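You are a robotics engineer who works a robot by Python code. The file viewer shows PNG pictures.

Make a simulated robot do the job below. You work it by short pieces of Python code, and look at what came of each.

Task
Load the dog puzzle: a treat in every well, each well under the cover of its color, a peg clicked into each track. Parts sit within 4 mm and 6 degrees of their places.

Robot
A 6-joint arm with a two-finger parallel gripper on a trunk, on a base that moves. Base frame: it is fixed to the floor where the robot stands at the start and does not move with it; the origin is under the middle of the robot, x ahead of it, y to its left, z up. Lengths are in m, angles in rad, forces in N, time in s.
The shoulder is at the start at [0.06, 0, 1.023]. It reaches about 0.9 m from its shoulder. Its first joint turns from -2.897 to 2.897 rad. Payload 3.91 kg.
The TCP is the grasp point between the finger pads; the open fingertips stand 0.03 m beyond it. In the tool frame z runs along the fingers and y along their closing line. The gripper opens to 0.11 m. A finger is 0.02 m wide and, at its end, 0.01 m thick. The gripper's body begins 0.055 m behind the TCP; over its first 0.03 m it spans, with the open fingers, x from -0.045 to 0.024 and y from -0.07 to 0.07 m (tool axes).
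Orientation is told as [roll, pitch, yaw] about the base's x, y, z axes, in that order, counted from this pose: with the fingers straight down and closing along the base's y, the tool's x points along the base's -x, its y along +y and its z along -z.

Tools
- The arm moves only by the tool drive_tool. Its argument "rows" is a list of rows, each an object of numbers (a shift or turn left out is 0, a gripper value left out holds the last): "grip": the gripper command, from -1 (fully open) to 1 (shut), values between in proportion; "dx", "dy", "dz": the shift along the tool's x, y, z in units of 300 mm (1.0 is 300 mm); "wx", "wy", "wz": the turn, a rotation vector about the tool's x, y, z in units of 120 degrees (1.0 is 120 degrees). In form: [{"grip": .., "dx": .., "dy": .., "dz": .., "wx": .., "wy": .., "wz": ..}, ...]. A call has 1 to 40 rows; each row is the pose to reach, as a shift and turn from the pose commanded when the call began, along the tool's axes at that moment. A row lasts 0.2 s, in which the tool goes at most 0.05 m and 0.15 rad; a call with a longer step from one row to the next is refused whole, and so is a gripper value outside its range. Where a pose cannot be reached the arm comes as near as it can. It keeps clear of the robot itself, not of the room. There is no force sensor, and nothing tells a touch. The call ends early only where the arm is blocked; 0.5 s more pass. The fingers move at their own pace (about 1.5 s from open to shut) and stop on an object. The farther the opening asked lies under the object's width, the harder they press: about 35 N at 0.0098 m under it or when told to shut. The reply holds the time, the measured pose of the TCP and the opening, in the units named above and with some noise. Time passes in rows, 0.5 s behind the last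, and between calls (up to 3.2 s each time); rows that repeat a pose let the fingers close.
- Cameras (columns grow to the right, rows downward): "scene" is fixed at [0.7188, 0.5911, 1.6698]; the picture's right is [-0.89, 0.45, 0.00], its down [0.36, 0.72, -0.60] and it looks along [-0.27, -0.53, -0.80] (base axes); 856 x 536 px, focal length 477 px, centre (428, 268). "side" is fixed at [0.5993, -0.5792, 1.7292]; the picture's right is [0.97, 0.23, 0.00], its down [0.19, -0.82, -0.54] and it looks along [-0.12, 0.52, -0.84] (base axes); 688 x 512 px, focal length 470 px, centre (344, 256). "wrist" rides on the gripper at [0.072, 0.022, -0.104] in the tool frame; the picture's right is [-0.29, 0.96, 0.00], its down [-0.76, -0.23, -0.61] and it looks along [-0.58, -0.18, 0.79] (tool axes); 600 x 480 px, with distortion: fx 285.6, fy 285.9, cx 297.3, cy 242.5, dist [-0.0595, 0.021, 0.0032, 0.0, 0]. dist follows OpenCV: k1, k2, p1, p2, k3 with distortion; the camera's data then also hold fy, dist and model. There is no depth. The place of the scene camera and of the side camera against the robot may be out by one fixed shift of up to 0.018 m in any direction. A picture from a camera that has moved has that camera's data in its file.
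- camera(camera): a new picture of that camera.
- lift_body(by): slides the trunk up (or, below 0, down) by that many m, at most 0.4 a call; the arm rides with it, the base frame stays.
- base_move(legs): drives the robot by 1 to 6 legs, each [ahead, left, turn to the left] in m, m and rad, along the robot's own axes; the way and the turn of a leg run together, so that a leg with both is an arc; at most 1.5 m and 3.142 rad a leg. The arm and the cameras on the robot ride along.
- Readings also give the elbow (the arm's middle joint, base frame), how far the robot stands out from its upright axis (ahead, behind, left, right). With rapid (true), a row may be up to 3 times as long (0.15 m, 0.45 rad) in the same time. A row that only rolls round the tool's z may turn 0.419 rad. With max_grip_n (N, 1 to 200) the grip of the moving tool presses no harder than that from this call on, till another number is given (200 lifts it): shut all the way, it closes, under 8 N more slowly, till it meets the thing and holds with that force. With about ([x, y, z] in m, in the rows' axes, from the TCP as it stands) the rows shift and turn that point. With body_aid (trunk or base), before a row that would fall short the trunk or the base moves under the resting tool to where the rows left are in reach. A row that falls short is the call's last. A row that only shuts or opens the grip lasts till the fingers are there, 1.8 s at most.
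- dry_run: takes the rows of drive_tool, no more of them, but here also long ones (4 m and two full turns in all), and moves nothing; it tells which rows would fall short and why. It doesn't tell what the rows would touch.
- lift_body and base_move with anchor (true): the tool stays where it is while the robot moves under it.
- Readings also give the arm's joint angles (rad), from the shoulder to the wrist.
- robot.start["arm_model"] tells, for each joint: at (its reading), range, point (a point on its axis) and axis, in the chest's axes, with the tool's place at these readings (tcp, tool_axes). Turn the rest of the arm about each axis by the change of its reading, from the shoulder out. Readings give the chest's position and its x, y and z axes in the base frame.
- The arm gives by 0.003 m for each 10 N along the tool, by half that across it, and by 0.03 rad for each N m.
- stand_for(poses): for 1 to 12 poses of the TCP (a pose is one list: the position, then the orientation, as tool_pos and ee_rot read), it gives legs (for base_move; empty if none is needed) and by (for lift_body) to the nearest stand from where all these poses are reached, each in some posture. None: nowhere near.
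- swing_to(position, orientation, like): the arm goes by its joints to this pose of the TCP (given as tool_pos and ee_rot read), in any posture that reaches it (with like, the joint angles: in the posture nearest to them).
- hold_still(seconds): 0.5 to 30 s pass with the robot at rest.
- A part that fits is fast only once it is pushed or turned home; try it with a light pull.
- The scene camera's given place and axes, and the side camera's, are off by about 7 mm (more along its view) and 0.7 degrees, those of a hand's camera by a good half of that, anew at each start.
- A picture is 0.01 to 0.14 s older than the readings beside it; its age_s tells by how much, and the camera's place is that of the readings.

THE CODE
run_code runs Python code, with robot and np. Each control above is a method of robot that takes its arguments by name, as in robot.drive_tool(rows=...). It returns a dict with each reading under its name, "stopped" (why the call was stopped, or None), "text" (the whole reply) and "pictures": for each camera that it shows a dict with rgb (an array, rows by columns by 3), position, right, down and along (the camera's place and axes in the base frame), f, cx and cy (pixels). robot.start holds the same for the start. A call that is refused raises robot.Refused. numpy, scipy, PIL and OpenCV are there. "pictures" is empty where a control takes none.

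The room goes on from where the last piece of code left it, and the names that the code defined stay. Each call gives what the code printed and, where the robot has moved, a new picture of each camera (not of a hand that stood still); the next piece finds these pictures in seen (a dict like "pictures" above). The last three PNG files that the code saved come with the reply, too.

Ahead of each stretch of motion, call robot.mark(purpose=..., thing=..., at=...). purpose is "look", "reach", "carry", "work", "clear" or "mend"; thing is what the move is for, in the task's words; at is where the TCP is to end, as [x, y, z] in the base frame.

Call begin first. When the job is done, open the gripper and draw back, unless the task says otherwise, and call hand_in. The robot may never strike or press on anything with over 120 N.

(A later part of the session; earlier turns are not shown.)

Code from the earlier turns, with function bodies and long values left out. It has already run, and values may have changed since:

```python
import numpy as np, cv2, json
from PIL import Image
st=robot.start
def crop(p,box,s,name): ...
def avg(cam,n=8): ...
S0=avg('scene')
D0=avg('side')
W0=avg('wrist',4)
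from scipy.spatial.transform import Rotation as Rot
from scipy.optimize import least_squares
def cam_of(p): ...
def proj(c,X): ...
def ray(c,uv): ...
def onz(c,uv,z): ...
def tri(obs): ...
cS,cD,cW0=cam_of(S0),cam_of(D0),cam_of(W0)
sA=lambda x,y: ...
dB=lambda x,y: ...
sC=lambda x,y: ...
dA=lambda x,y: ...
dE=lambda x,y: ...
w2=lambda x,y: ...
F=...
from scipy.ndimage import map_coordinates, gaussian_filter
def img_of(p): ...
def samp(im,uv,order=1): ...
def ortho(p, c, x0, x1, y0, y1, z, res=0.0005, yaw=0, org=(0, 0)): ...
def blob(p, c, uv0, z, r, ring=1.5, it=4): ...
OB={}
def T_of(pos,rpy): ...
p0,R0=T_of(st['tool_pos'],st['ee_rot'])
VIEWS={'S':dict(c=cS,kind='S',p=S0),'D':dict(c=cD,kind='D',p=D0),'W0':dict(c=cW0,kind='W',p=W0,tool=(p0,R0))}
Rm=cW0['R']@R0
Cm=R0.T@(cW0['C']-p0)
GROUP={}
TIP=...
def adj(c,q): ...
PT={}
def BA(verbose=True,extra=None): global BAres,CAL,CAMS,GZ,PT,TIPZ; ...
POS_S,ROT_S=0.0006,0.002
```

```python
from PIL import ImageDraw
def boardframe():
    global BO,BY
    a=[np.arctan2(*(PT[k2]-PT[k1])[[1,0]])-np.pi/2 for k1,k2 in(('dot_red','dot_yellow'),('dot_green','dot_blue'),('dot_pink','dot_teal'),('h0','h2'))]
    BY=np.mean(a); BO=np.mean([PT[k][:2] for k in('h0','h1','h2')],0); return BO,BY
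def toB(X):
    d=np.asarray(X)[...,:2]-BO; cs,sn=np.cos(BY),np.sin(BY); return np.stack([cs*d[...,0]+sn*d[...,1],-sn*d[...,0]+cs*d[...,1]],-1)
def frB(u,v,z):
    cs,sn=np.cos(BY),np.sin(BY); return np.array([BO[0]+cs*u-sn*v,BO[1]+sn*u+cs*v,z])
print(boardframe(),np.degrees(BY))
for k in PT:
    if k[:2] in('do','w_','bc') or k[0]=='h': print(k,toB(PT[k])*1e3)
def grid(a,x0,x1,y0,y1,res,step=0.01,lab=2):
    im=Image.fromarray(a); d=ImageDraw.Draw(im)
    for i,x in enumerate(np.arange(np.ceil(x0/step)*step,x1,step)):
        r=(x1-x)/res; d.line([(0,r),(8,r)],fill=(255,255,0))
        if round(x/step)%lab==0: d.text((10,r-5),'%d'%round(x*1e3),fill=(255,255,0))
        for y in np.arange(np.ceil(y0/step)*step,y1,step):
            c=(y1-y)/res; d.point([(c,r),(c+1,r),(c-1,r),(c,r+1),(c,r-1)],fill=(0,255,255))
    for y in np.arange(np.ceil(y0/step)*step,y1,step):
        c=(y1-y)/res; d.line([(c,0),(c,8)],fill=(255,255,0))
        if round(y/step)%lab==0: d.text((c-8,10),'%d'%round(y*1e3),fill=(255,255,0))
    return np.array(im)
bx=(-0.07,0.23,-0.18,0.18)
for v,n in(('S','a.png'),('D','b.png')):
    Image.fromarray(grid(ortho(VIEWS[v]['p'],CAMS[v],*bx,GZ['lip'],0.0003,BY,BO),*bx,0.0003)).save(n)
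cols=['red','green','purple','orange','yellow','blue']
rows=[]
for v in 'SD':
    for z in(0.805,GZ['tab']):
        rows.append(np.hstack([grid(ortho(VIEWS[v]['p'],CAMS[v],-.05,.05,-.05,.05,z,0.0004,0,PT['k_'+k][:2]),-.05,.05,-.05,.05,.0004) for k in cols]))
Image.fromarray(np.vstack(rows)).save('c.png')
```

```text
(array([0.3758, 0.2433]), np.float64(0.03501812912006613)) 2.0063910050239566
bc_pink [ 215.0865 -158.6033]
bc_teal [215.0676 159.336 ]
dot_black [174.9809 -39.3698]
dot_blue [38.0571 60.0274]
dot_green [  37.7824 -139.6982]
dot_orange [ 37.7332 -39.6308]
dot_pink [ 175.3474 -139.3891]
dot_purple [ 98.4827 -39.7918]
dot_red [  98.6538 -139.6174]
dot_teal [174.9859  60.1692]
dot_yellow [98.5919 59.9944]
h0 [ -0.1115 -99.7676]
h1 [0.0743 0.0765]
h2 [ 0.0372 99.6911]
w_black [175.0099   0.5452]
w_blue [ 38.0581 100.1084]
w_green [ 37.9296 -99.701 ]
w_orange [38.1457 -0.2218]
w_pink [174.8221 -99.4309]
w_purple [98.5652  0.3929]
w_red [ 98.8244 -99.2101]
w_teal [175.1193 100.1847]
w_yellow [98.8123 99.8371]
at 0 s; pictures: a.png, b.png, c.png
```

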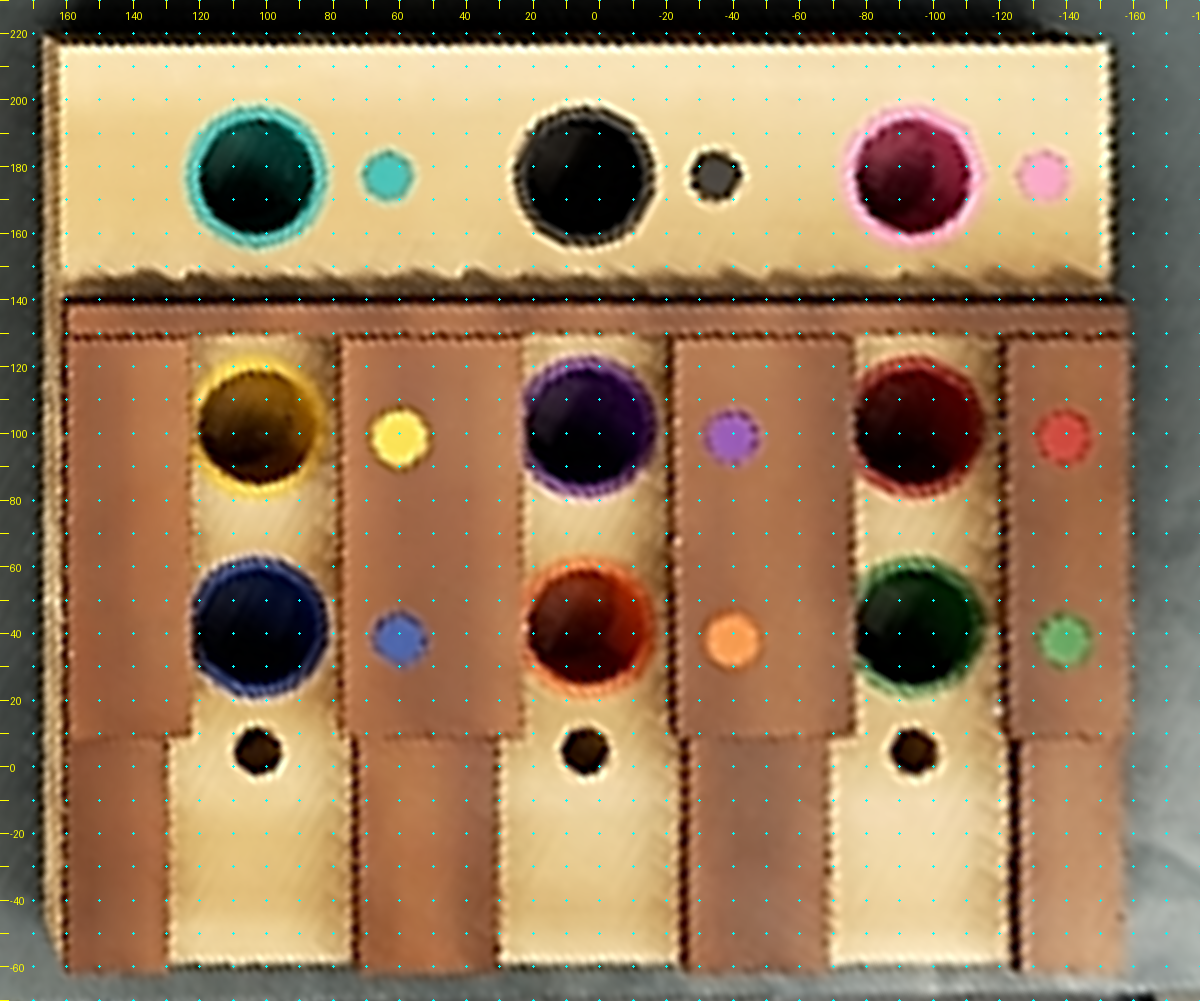

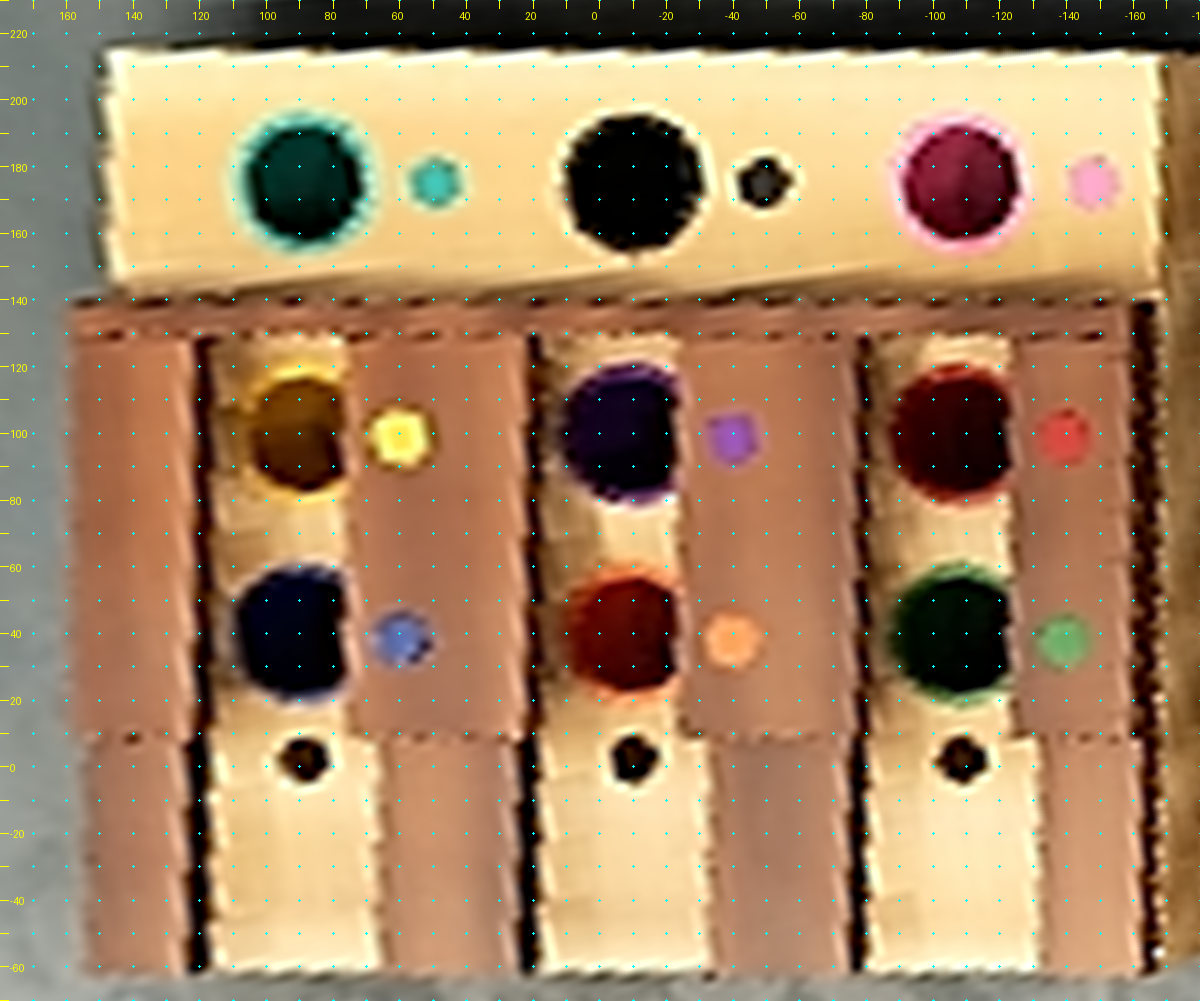

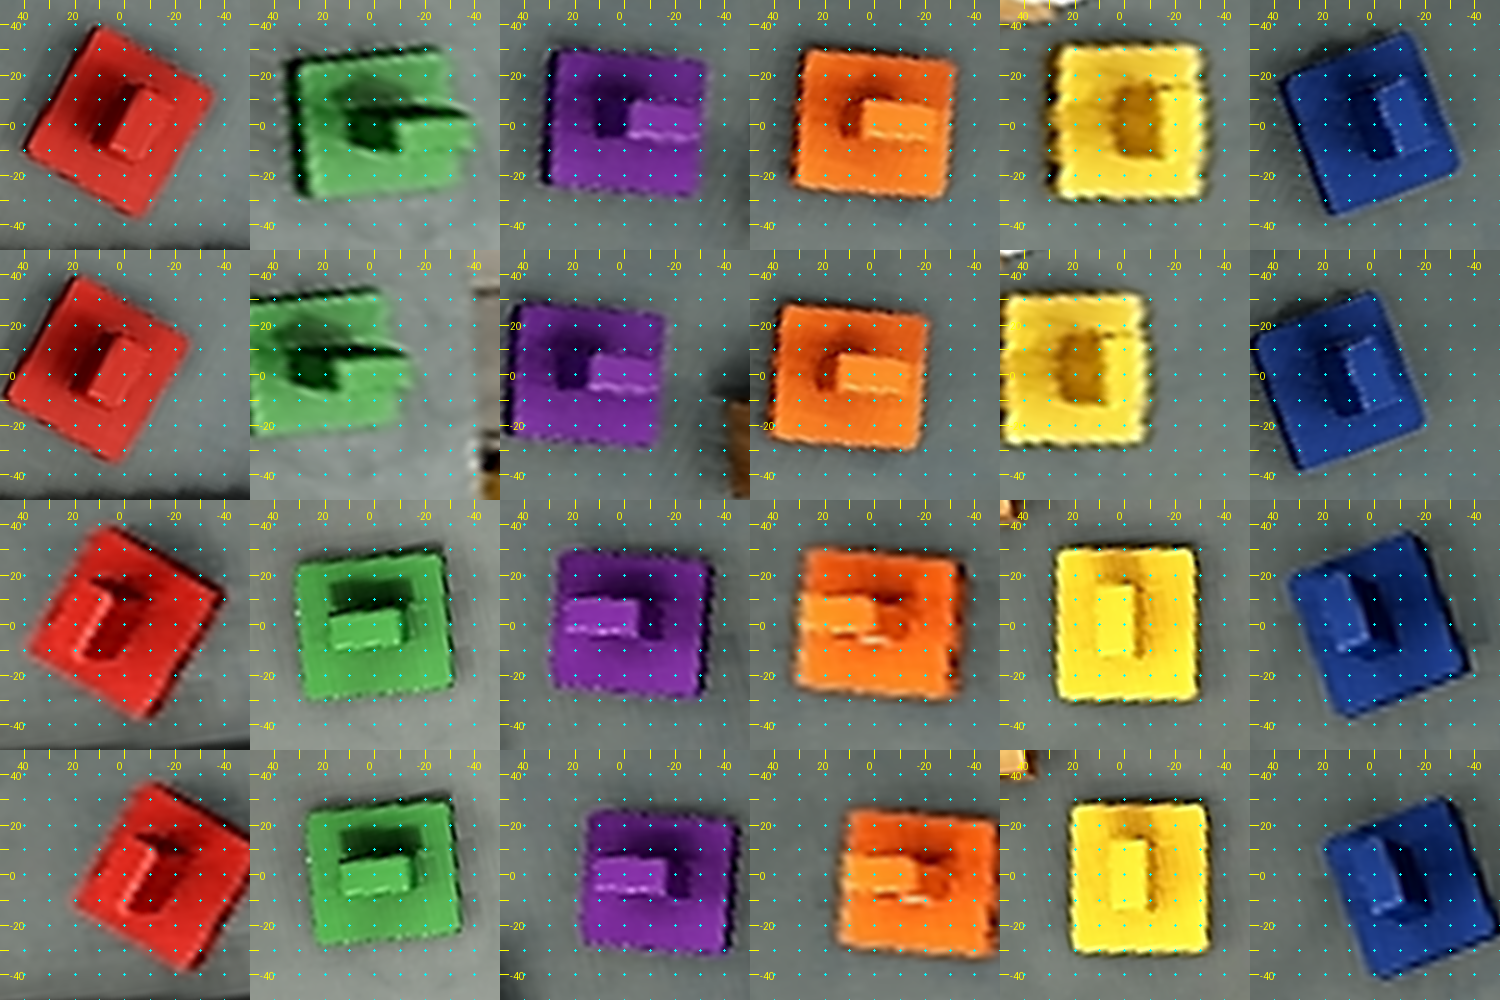

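```python
def tiles(keys,views,zs,h=.04,res=.0003,pts=None):
    rows=[]
    for v in views:
        for z in zs:
            rows.append(np.hstack([grid(ortho(VIEWS[v]['p'],CAMS[v],-h,h,-h,h,z,res,0,PT[k][:2]),-h,h,-h,h,res) for k in keys]))
    return Image.fromarray(np.vstack(rows))
tiles(['k_pink','k_black','k_teal','peg0','peg2'],'SD',[0.812,0.8346]).save('a.png')
tiles(['t%d'%i for i in range(9)],['S','D','W0'],[0.8136],h=.025,res=.0003).save('b.png')
crop(S0,(215,180,305,270),12,'c.png')
```

```text
at 0 s; pictures: a.png, b.png, c.png
```

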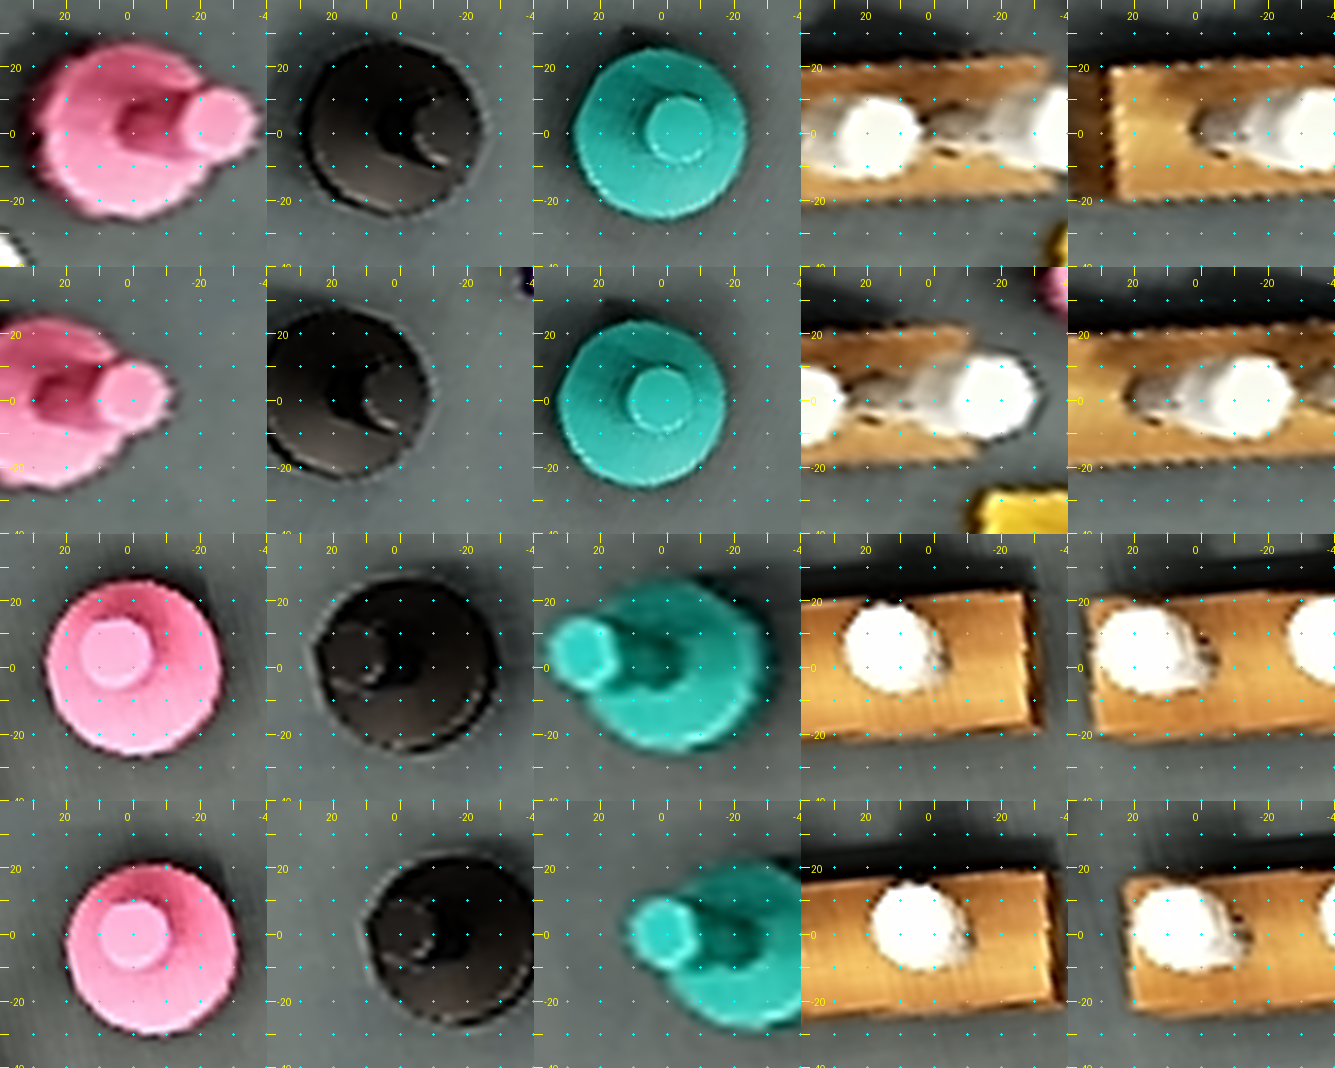

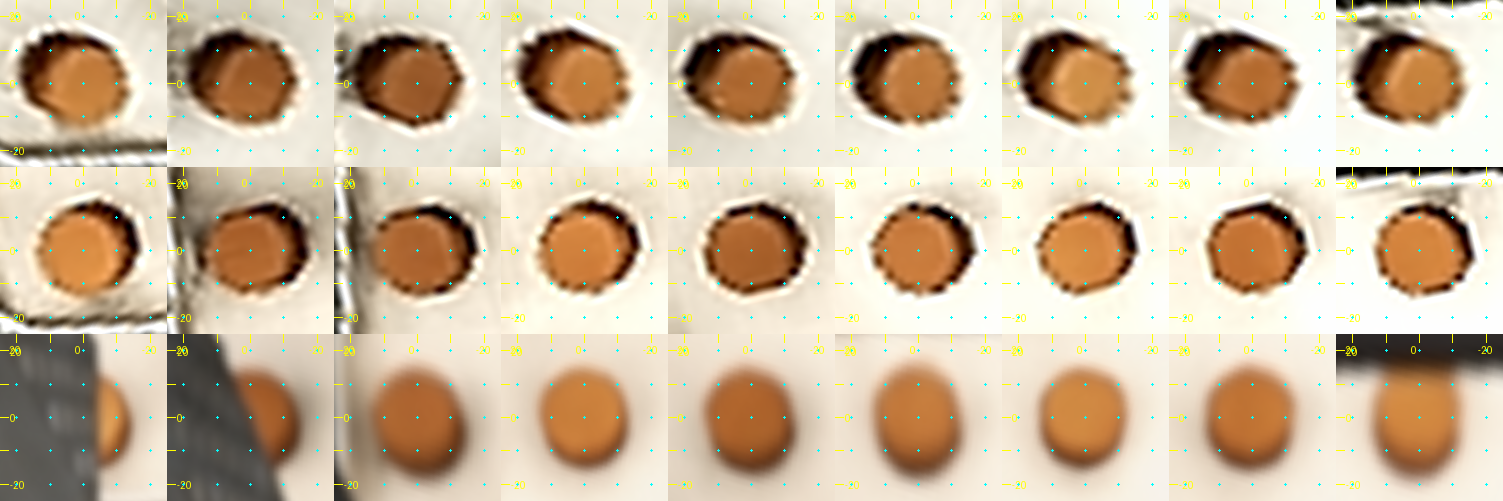

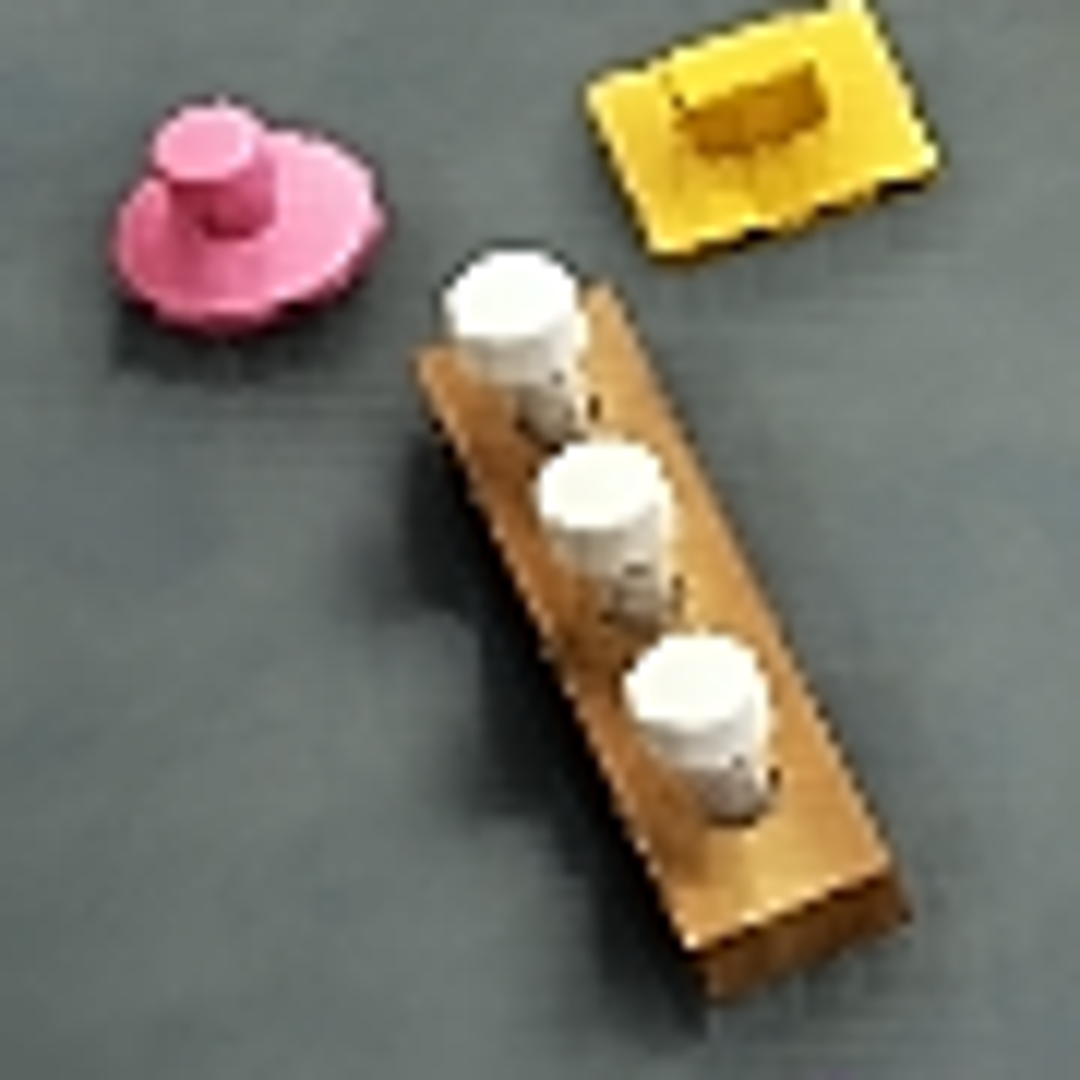

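```python
AM=st['arm_model']; JI=[0,1,3,4,5,6]
def fk(q,chest=np.array([0,0,1.0236])):
    R=np.eye(3); t=np.zeros(3); pts=[]
    for i in range(7):
        if i==2: continue
        a=np.array(AM['axis'][i]); a/=np.linalg.norm(a); p=np.array(AM['point'][i]); pts.append(R@p+t+chest)
        Ri=Rot.from_rotvec(a*(q[i]-AM['at'][i])).as_matrix(); t=t+R@(p-Ri@p); R=R@Ri
    return R@np.array(AM['tcp'])+t+chest, R@np.array(AM['tool_axes']).T, pts
def Ryaw(yaw,roll=0,pitch=0): return Rot.from_euler('xyz',[roll,pitch,yaw]).as_matrix()@np.diag([-1.,1,-1])
def ik(p,R,chest,q0=None):
    q0=np.array(AM['at'] if q0 is None else q0,float)
    def f(x):
        q=np.zeros(7); q[JI]=x; a,b,_=fk(q,chest); return np.r_[a-p,.2*Rot.from_matrix(b@R.T).as_rotvec()]
    rg=np.array(AM['range'])[JI]
    s=least_squares(f,np.clip(q0[JI],rg[:,0]+1e-3,rg[:,1]-1e-3),bounds=(rg[:,0],rg[:,1])); q=np.zeros(7); q[JI]=s.x
    return q,np.linalg.norm(s.fun)
poses={'blue':([.8276,.026,.838],.37),'blue_up':([.8276,.026,.90],.37),'pink':([.761,-.372,.846],0),'pink_up':([.761,-.372,.92],0),'teal_up':([.739,.37,.92],0),'green':([.525,-.421,.838],-1.47),'orange':([.762,.158,.838],1.48),
 'bay0':(frB(-.035,-.1,.868),BY),'bay0up':(frB(-.035,-.1,.92),BY),'bay2':(frB(-.035,.1,.868),BY),'t0':([.386,-.106,.837],0),'t0up':([.386,-.106,.92],0)}
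for bx_,dz in((0.1,0),(0.1,.03),(0.12,0),(0.13,.04)):
    print('base',bx_,dz)
    for k,(p,y) in poses.items():
        q,e=ik(np.array(p),Ryaw(y),np.array([bx_,0,1.0236+dz])); print('  ',k,np.round(q,2),round(e*1e3,1))
r=robot.stand_for(poses=[list(map(float,p))+[0,0,float(y)] for p,y in poses.values()]); print(r['text'])
```

```text
base 0.1 0
   blue [-0.04  1.32  0.    0.45 -0.    1.36 -0.33] 0.0
   blue_up [-0.04  1.25  0.    0.41 -0.    1.48 -0.33] 0.0
   pink [ 0.55  1.52  0.    0.03 -0.    1.57 -0.55] 6.0
   pink_up [ 0.55  1.41  0.    0.03 -0.    1.66 -0.55] 10.7
   teal_up [-0.57  1.36  0.    0.13 -0.    1.65  0.57] 0.0
   green [ 0.86  0.99  0.    1.14 -0.    1.01  0.61] 0.0
   orange [-0.26  1.16  0.    0.79 -0.    1.19 -1.22] 0.0
   bay0 [-0.66  0.33  0.    2.28 -0.    0.53  0.62] 0.0
   bay0up [-0.66  0.14  0.    2.23 -0.    0.76  0.62] 0.0
   bay2 [-1.09  0.6   0.    1.8  -0.    0.74  1.06] 0.0
   t0 [ 0.44  0.48  0.    2.25 -0.    0.42 -0.44] 0.0
   t0up [ 0.44  0.18  0.    2.19 -0.    0.77 -0.44] 0.0
base 0.1 0.03
   blue [-0.04  1.37  0.    0.46 -0.    1.32 -0.33] 0.0
   blue_up [-0.04  1.28  0.    0.44 -0.    1.42 -0.33] 0.0
   pink [ 0.55  1.56  0.    0.03 -0.    1.53 -0.55] 5.6
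   pink_up [ 0.55  1.45  0.    0.03 -0.    1.62 -0.55] 8.1
   teal_up [-0.57  1.37  0.    0.19 -0.    1.57  0.57] 0.0
   green [ 0.86  1.05  0.    1.14 -0.    0.95  0.61] 0.0
   orange [-0.26  1.21  0.    0.79 -0.    1.14 -1.22] 0.0
   bay0 [-0.66  0.45  0.    2.3  -0.    0.4   0.62] 0.0
   bay0up [-0.66  0.24  0.    2.27 -0.    0.63  0.62] 0.0
   bay2 [-1.09  0.67  0.    1.81 -0.    0.66  1.06] 0.0
   t0 [ 0.44  0.6   0.    2.25 -0.    0.3  -0.44] 0.0
   t0up [ 0.44  0.28  0.    2.22 -0.    0.64 -0.44] 0.0
base 0.12 0
   blue [-0.04  1.24  0.    0.62 -0.    1.28 -0.33] 0.0
   blue_up [-0.04  1.17  0.    0.58 -0.    1.39 -0.33] 0.0
   pink [ 0.57  1.43  0.    0.2  -0.    1.51 -0.57] 0.0
   pink_up [ 0.57  1.39  0.    0.07 -0.    1.68 -0.57] 0.0
   teal_up [-0.59  1.25  0.    0.36 -0.    1.53  0.58] 0.0
   green [ 0.88  0.97  0.    1.2  -0.    0.98  0.59] 0.0
   orange [-0.27  1.11  0.    0.9  -0.    1.13 -1.21] 0.0
   bay0 [-0.71  0.3   0.    2.33 -0.    0.51  0.68] 0.0
   bay0up [-0.71  0.1   0.    2.28 -0.    0.76  0.68] 0.0
   bay2 [-1.14  0.58  0.    1.83 -0.    0.73  1.11] 0.0
   t0 [ 0.47  0.45  0.    2.3  -0.    0.39 -0.47] 0.0
   t0up [ 0.47  0.14  0.    2.24 -0.    0.76 -0.47] 0.0
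base 0.13 0.04
   blue [-0.04  1.27  0.    0.69 -0.    1.18 -0.33] 0.0
   blue_up [-0.04  1.18  0.    0.68 -0.    1.28 -0.33] 0.0
   pink [ 0.58  1.44  0.    0.32 -0.    1.39 -0.58] 0.0
   pink_up [ 0.58  1.34  0.    0.29 -0.    1.51 -0.58] 0.0
   teal_up [-0.59  1.25  0.    0.49 -0.    1.41  0.59] 0.0
   green [ 0.9   1.03  0.    1.23 -0.    0.89  0.57] 0.0
   orange [-0.27  1.15  0.    0.96 -0.    1.04 -1.21] 0.0
   bay0 [-0.75  0.47  0.    2.37 -0.    0.31  0.71] 0.0
   bay0up [-0.75  0.23  0.    2.34 -0.    0.57  0.71] 0.0
   bay2 [-1.16  0.68  0.    1.85 -0.    0.61  1.13] 0.0
   t0 [ 0.49  0.62  0.    2.33 -0.    0.2  -0.49] 0.0
   t0up [ 0.49  0.26  0.    2.3  -0.    0.58 -0.49] 0.0
legs: None
by: None
at 0 s; pictures: scene, wrist, side
```

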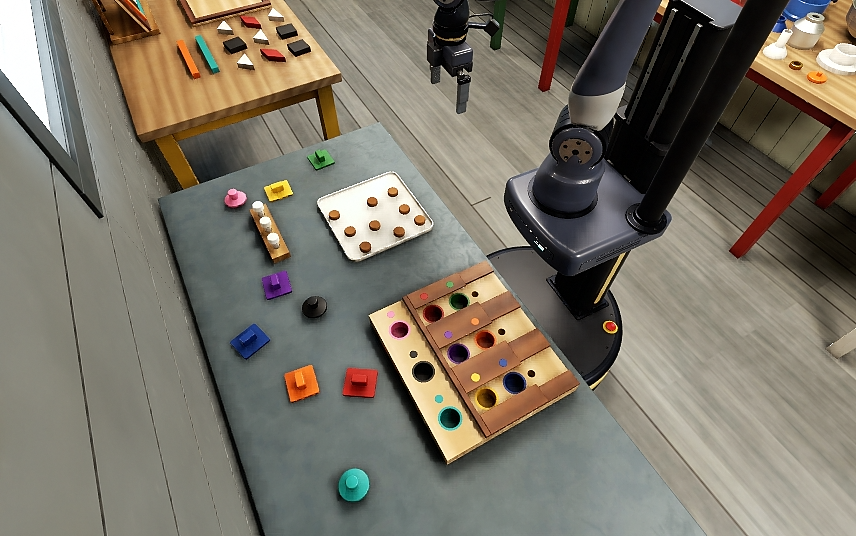

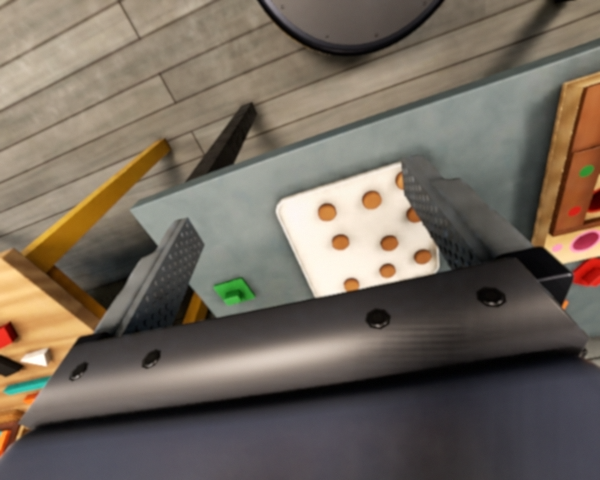

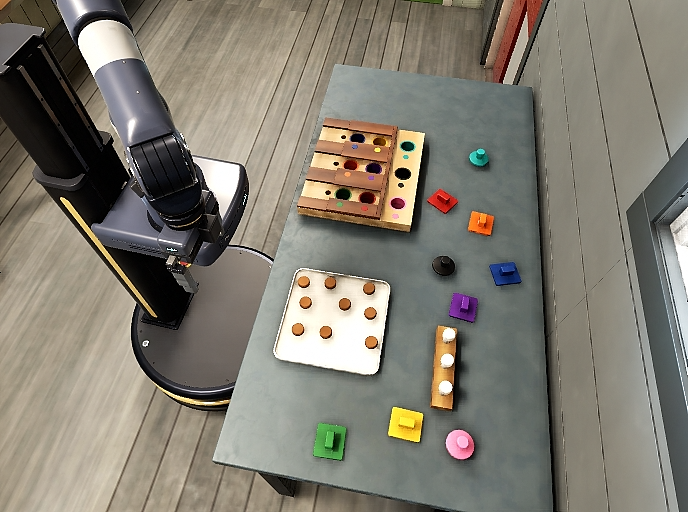

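```python
print('table', onz(CAMS['D'],np.array([[213.5,460],[336,65],[533,87],[270,277]]),0.8), onz(CAMS['S'],np.array([[381,123],[158,199],[700,530],[600,403]]),.8))
for z in(.82,.86): print('chest',z,onz(CAMS['S'],np.array([[506,190],[530,228],[566,267]]),z),onz(CAMS['D'],np.array([[248,175],[243,215],[222,255]]),z))
CMD=[np.array([0.2579,-0.2224,1.0665]),Ryaw(0)]
def row_to(p,R,base=None,grip=None):
    p0_,R0_=base or CMD
    d=R0_.T@(np.array(p)-p0_)/.3; w=Rot.from_matrix(R0_.T@R).as_rotvec()/np.radians(120)
    r=dict(dx=float(d[0]),dy=float(d[1]),dz=float(d[2]),wx=float(w[0]),wy=float(w[1]),wz=float(w[2]))
    if grip is not None: r['grip']=float(grip)
    return r
for off in([.10,0,0],[.12,-.03,0]):
    print(off)
    for k,(p,y) in poses.items():
        r=robot.dry_run(rows=[row_to(np.array([.45,0,.95]),Ryaw(0)),row_to(np.array(p)-off,Ryaw(y))]); print('  ',k,r['text'][:330].replace('\n',' | '))
```

```text
table [[ 0.3238 -0.5002  0.8   ]
 [ 0.2679  0.6831  0.8   ]
 [ 0.8801  0.7209  0.8   ]
 [ 0.3046 -0.1057  0.8   ]] [[ 0.3203 -0.4974  0.8   ]
 [ 0.9365 -0.4686  0.8   ]
 [ 0.2675  0.6779  0.8   ]
 [ 0.2789  0.4398  0.8   ]]
chest 0.82 [[ 0.155  -0.0934  0.82  ]
 [ 0.1706  0.0367  0.82  ]
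 [ 0.1624  0.1658  0.82  ]] [[ 0.1614  0.1605  0.82  ]
 [ 0.1929  0.0347  0.82  ]
 [ 0.1852 -0.0859  0.82  ]]
chest 0.86 [[ 0.1811 -0.0615  0.86  ]
 [ 0.1959  0.0625  0.86  ]
 [ 0.1881  0.1854  0.86  ]] [[ 0.18    0.1276  0.86  ]
 [ 0.2101  0.0073  0.86  ]
 [ 0.2027 -0.108   0.86  ]]
[0.1, 0, 0]
   blue every row is in reach
   blue_up every row is in reach
   pink would fall short: row 2 (row 2: joint 3 at its end (1 is at the shoulder); short by 0.012 m and 0.0 rad; no clear posture reaches the last pose from here; it does with the base 0.1 m ahead and 0.0 to the left; it does with the tool turned by [0.0, -0.524, 0.0] rad about the base axes; with body_aid the robot looks for a place fr
   pink_up would fall short: row 2 (row 2: joint 3 at its end (1 is at the shoulder); short by 0.019 m and 0.0 rad; no clear posture reaches the last pose from here; it does with the base 0.1 m ahead and 0.0 to the left; it does with the tool turned by [0.0, -0.524, 0.0] rad about the base axes; with body_aid the robot looks for a place fr
   teal_up every row is in reach
   green every row is in reach
   orange every row is in reach
   bay0 every row is in reach
   bay0up every row is in reach
   bay2 every row is in reach
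   t0 every row is in reach
   t0up every row is in reach
[0.12, -0.03, 0]
   blue every row is in reach
   blue_up every row is in reach
   pink every row is in reach
   pink_up every row is in reach
   teal_up every row is in reach
   green every row is in reach
   orange every row is in reach
   bay0 every row is in reach
   bay0up every row is in reach
   bay2 every row is in reach
   t0 every row is in reach
   t0up every row is in reach
at 0 s; pictures: scene, wrist, side
```

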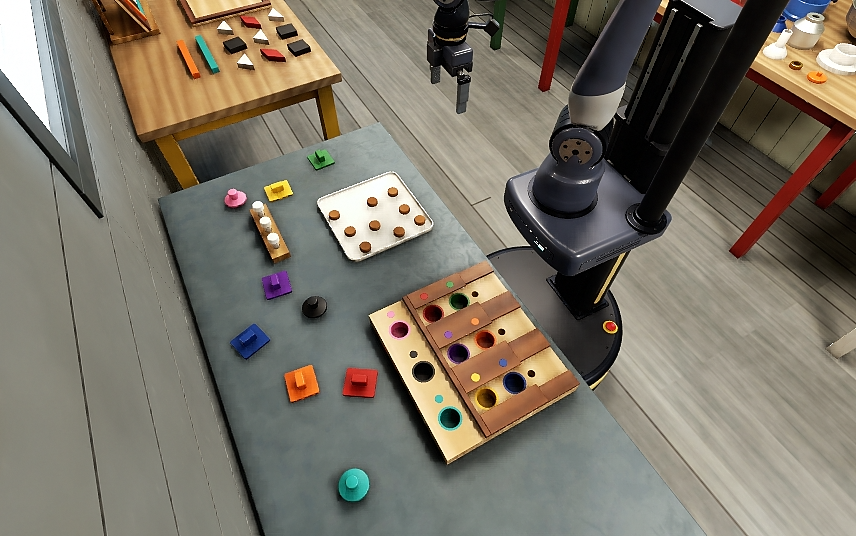

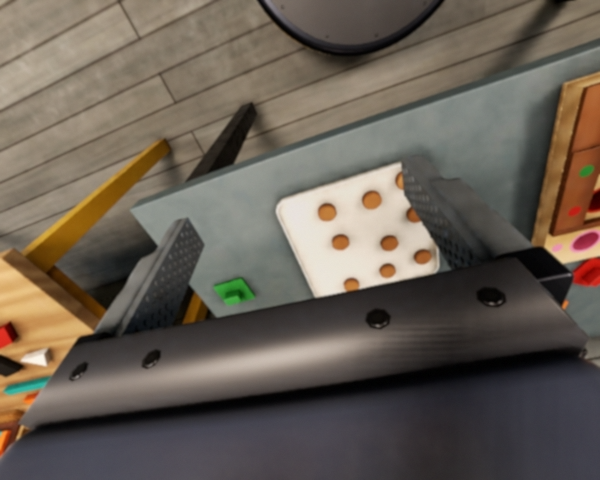

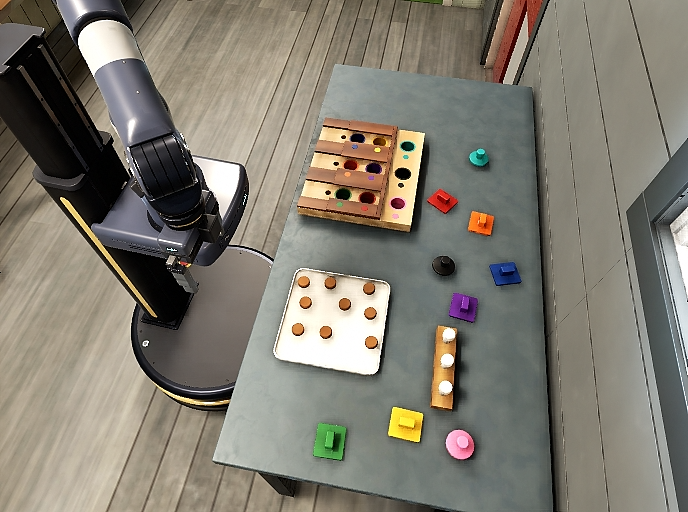

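```python
crop(S0,(490,150,680,300),6,'a.png'); crop(D0,(150,140,270,280),7,'b.png')
for off in([.08,0,0],):
    for k,p,y,pit in(('blue',[.8276,.026,.838],.37,-.2),('blue0',[.8276,.026,.838],.37,0),('blue0up',[.8276,.026,.89],.37,0),('pink',[.761,-.372,.846],-.5,-.3),('pinkup',[.761,-.372,.92],-.5,-.3),('teal',[.739,.37,.92],.5,-.3),('bay2',frB(-.035,.1,.868),BY,-.2),('bay0',frB(-.035,-.1,.868),BY,0)):
        q,e=ik(np.array(p),Ryaw(y,0,pit),np.array([off[0],0,1.0236])); print(k,np.round(q,2),round(e*1e3,1))
```

```text
blue [-0.02  1.26  0.    0.61  0.08  1.09 -0.38] 0.0
blue0 [-0.04  1.43  0.    0.23 -0.    1.48 -0.33] 0.0
blue0up [-0.04  1.38  0.    0.18 -0.    1.58 -0.33] 0.0
pink [ 0.54  1.3   0.    0.5   0.01  1.04 -0.05] 0.0
pinkup [ 0.54  1.22  0.    0.44  0.01  1.18 -0.05] 0.0
teal [-0.56  1.14  0.    0.61 -0.02  1.1   0.06] 0.0
bay2 [-1.14  0.59  0.    1.84 -0.3   0.64  1.34] 0.0
bay0 [-0.61  0.36  0.    2.24 -0.    0.55  0.57] 0.0
at 0 s; pictures: a.png, b.png
```

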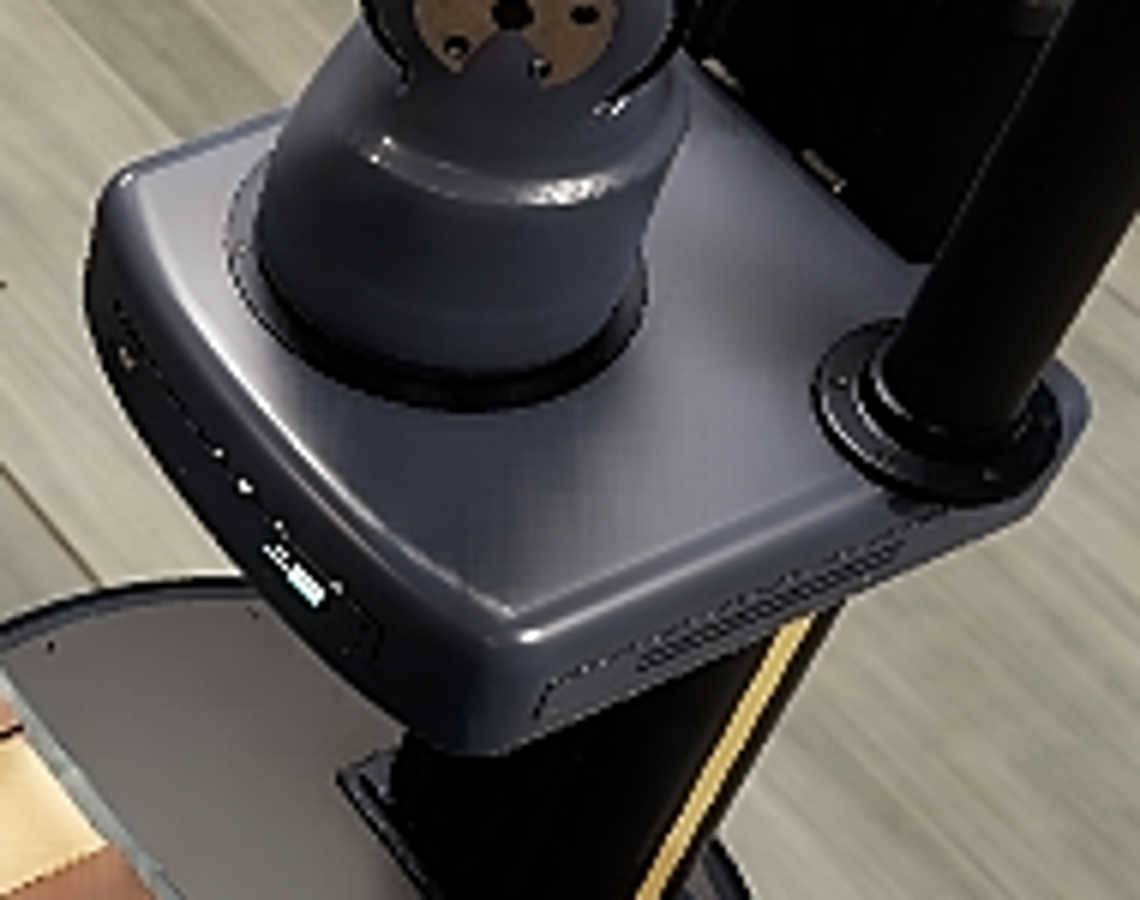

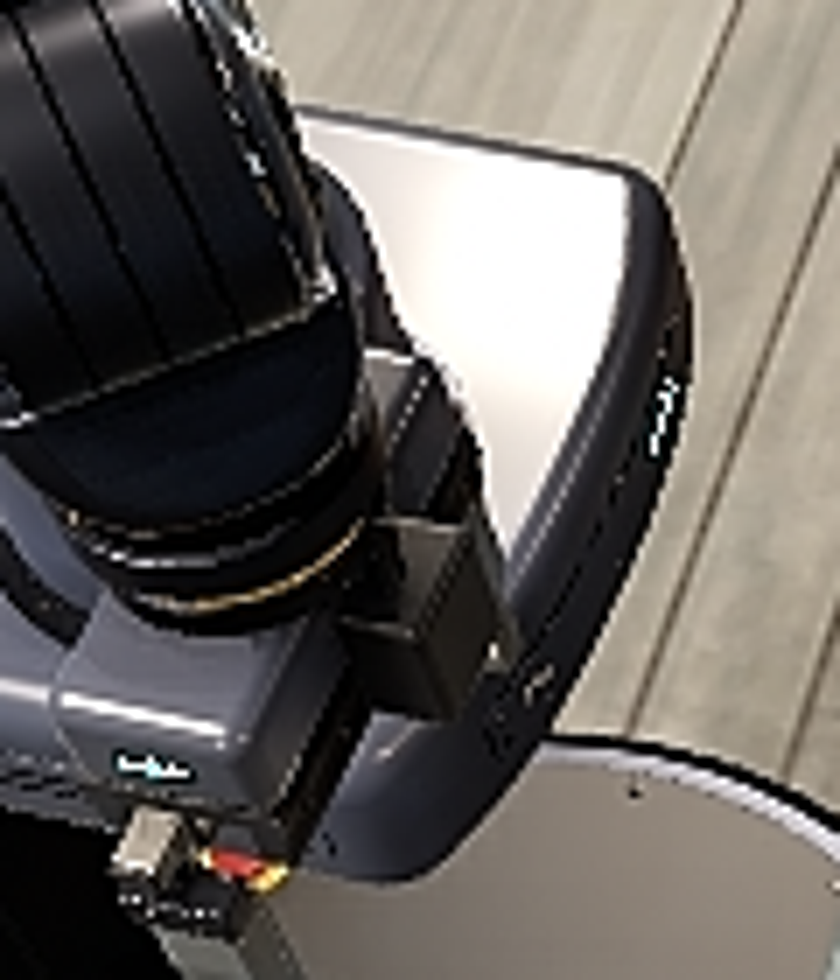

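```python
a=lambda x,y:np.array([490+x/6,150+y/6]); b=lambda x,y:np.array([150+x/7,140+y/7])
for n,u,v in(('led',a(296,575),b(662,418)),('icon',a(125,355),b(537,685)),('corner',a(512,612),b(628,175))):
    print(n,tri([(CAMS['S'],u),(CAMS['D'],v)]))
```

```text
led (array([0.1769, 0.0864, 0.8127]), [array([-0.1065,  0.0622]), array([-0.0951, -0.06  ])])
icon (array([ 0.1768, -0.036 ,  0.8165]), [array([-0.0793,  0.0479]), array([-0.0813, -0.0484])])
corner (array([0.1447, 0.1594, 0.855 ]), [array([-0.5187,  0.3105]), array([-0.4221, -0.2958])])
at 0 s; pictures: none, as the robot has not moved
```

```python
bx=(0.345,0.605,-0.30,-0.05)
ims=[grid(ortho(VIEWS[v]['p'],CAMS[v],*bx,0.811,0.00035),*bx,0.00035) for v in 'SD']
Image.fromarray(np.hstack(ims)).save('a.png')
```

```text
at 0 s; pictures: a.png
```

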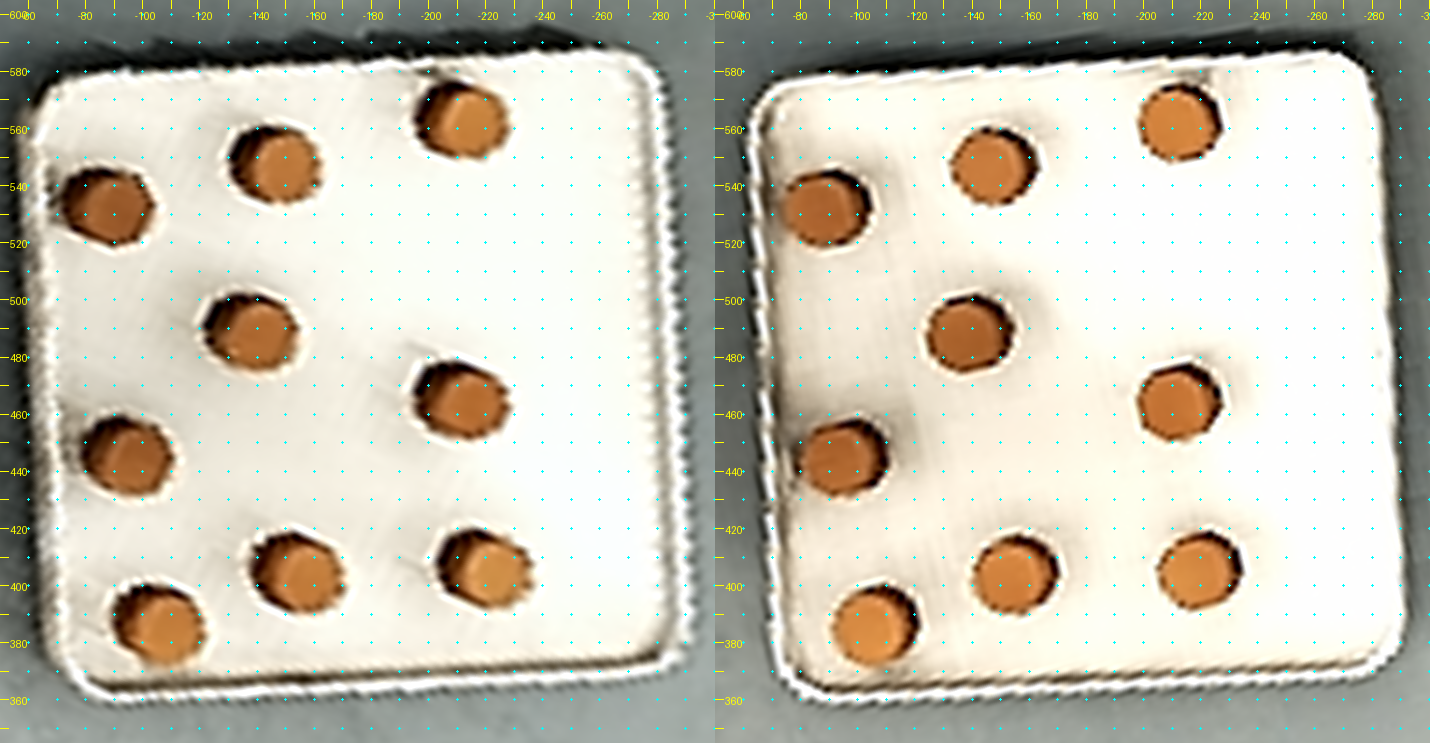

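```python
LOG=[]
def note(r,tag=''):
    LOG.append(dict(tag=tag,cmd=(CMD[0].copy(),CMD[1].copy()),pos=np.array(r['tool_pos']),rot=np.array(r['ee_rot']),w=r['width'],q=r['joint angles'],chest=r['chest position'],base=r['robot x, y, heading']))
    p,R=T_of(r['tool_pos'],r['ee_rot'])
    print(tag,'t',r['clock'],'pos',r['tool_pos'],'rot',r['ee_rot'],'w',r['width'],'err mm',np.round((p-CMD[0])*1e3,1),'mrad',np.round(Rot.from_matrix(R@CMD[1].T).as_rotvec()*1e3,1),'chest z',r['chest position'][2],'STOPPED '+str(r['stopped']) if r['stopped'] else '')
robot.mark(purpose='reach',thing='treat',at=[0.343,-0.222,1.066])
r=robot.base_move(legs=[[0.085,0,0]]); print(r['text']); print(r['pictures'].keys())
CMD=list(T_of(r['tool_pos'],r['ee_rot'])); note(r,'base')
```

```text
clock: 1.4
tool_pos: [0.3426, -0.2228, 1.0658]
ee_rot: [0.0, 0.0, -0.002]
width: 0.11
joint angles: [0.845, 0.031, 0.0, 1.803, 0.0, 1.306, -0.845]
elbow: [0.1329, 0.0153, 1.389]
trunk travel left (down, up): [-0.463, 0.127]
robot x, y, heading: [0.0879, 0.0017, 0.001]
stands out: [0.313, 0.296, 0.296, 0.296]
chest position: [0.0853, -0.0008, 1.0226]
chest axes: [[1.0, -0.0018, -0.0001], [0.0018, 1.0, -0.0001], [0.0001, 0.0001, 1.0]]
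dict_keys([])
base t 1.4 pos [0.3426, -0.2228, 1.0658] rot [0.0, 0.0, -0.002] w 0.11 err mm [0. 0. 0.] mrad [0. 0. 0.] chest z 1.0226
at 1 s; pictures: scene, wrist, side
```

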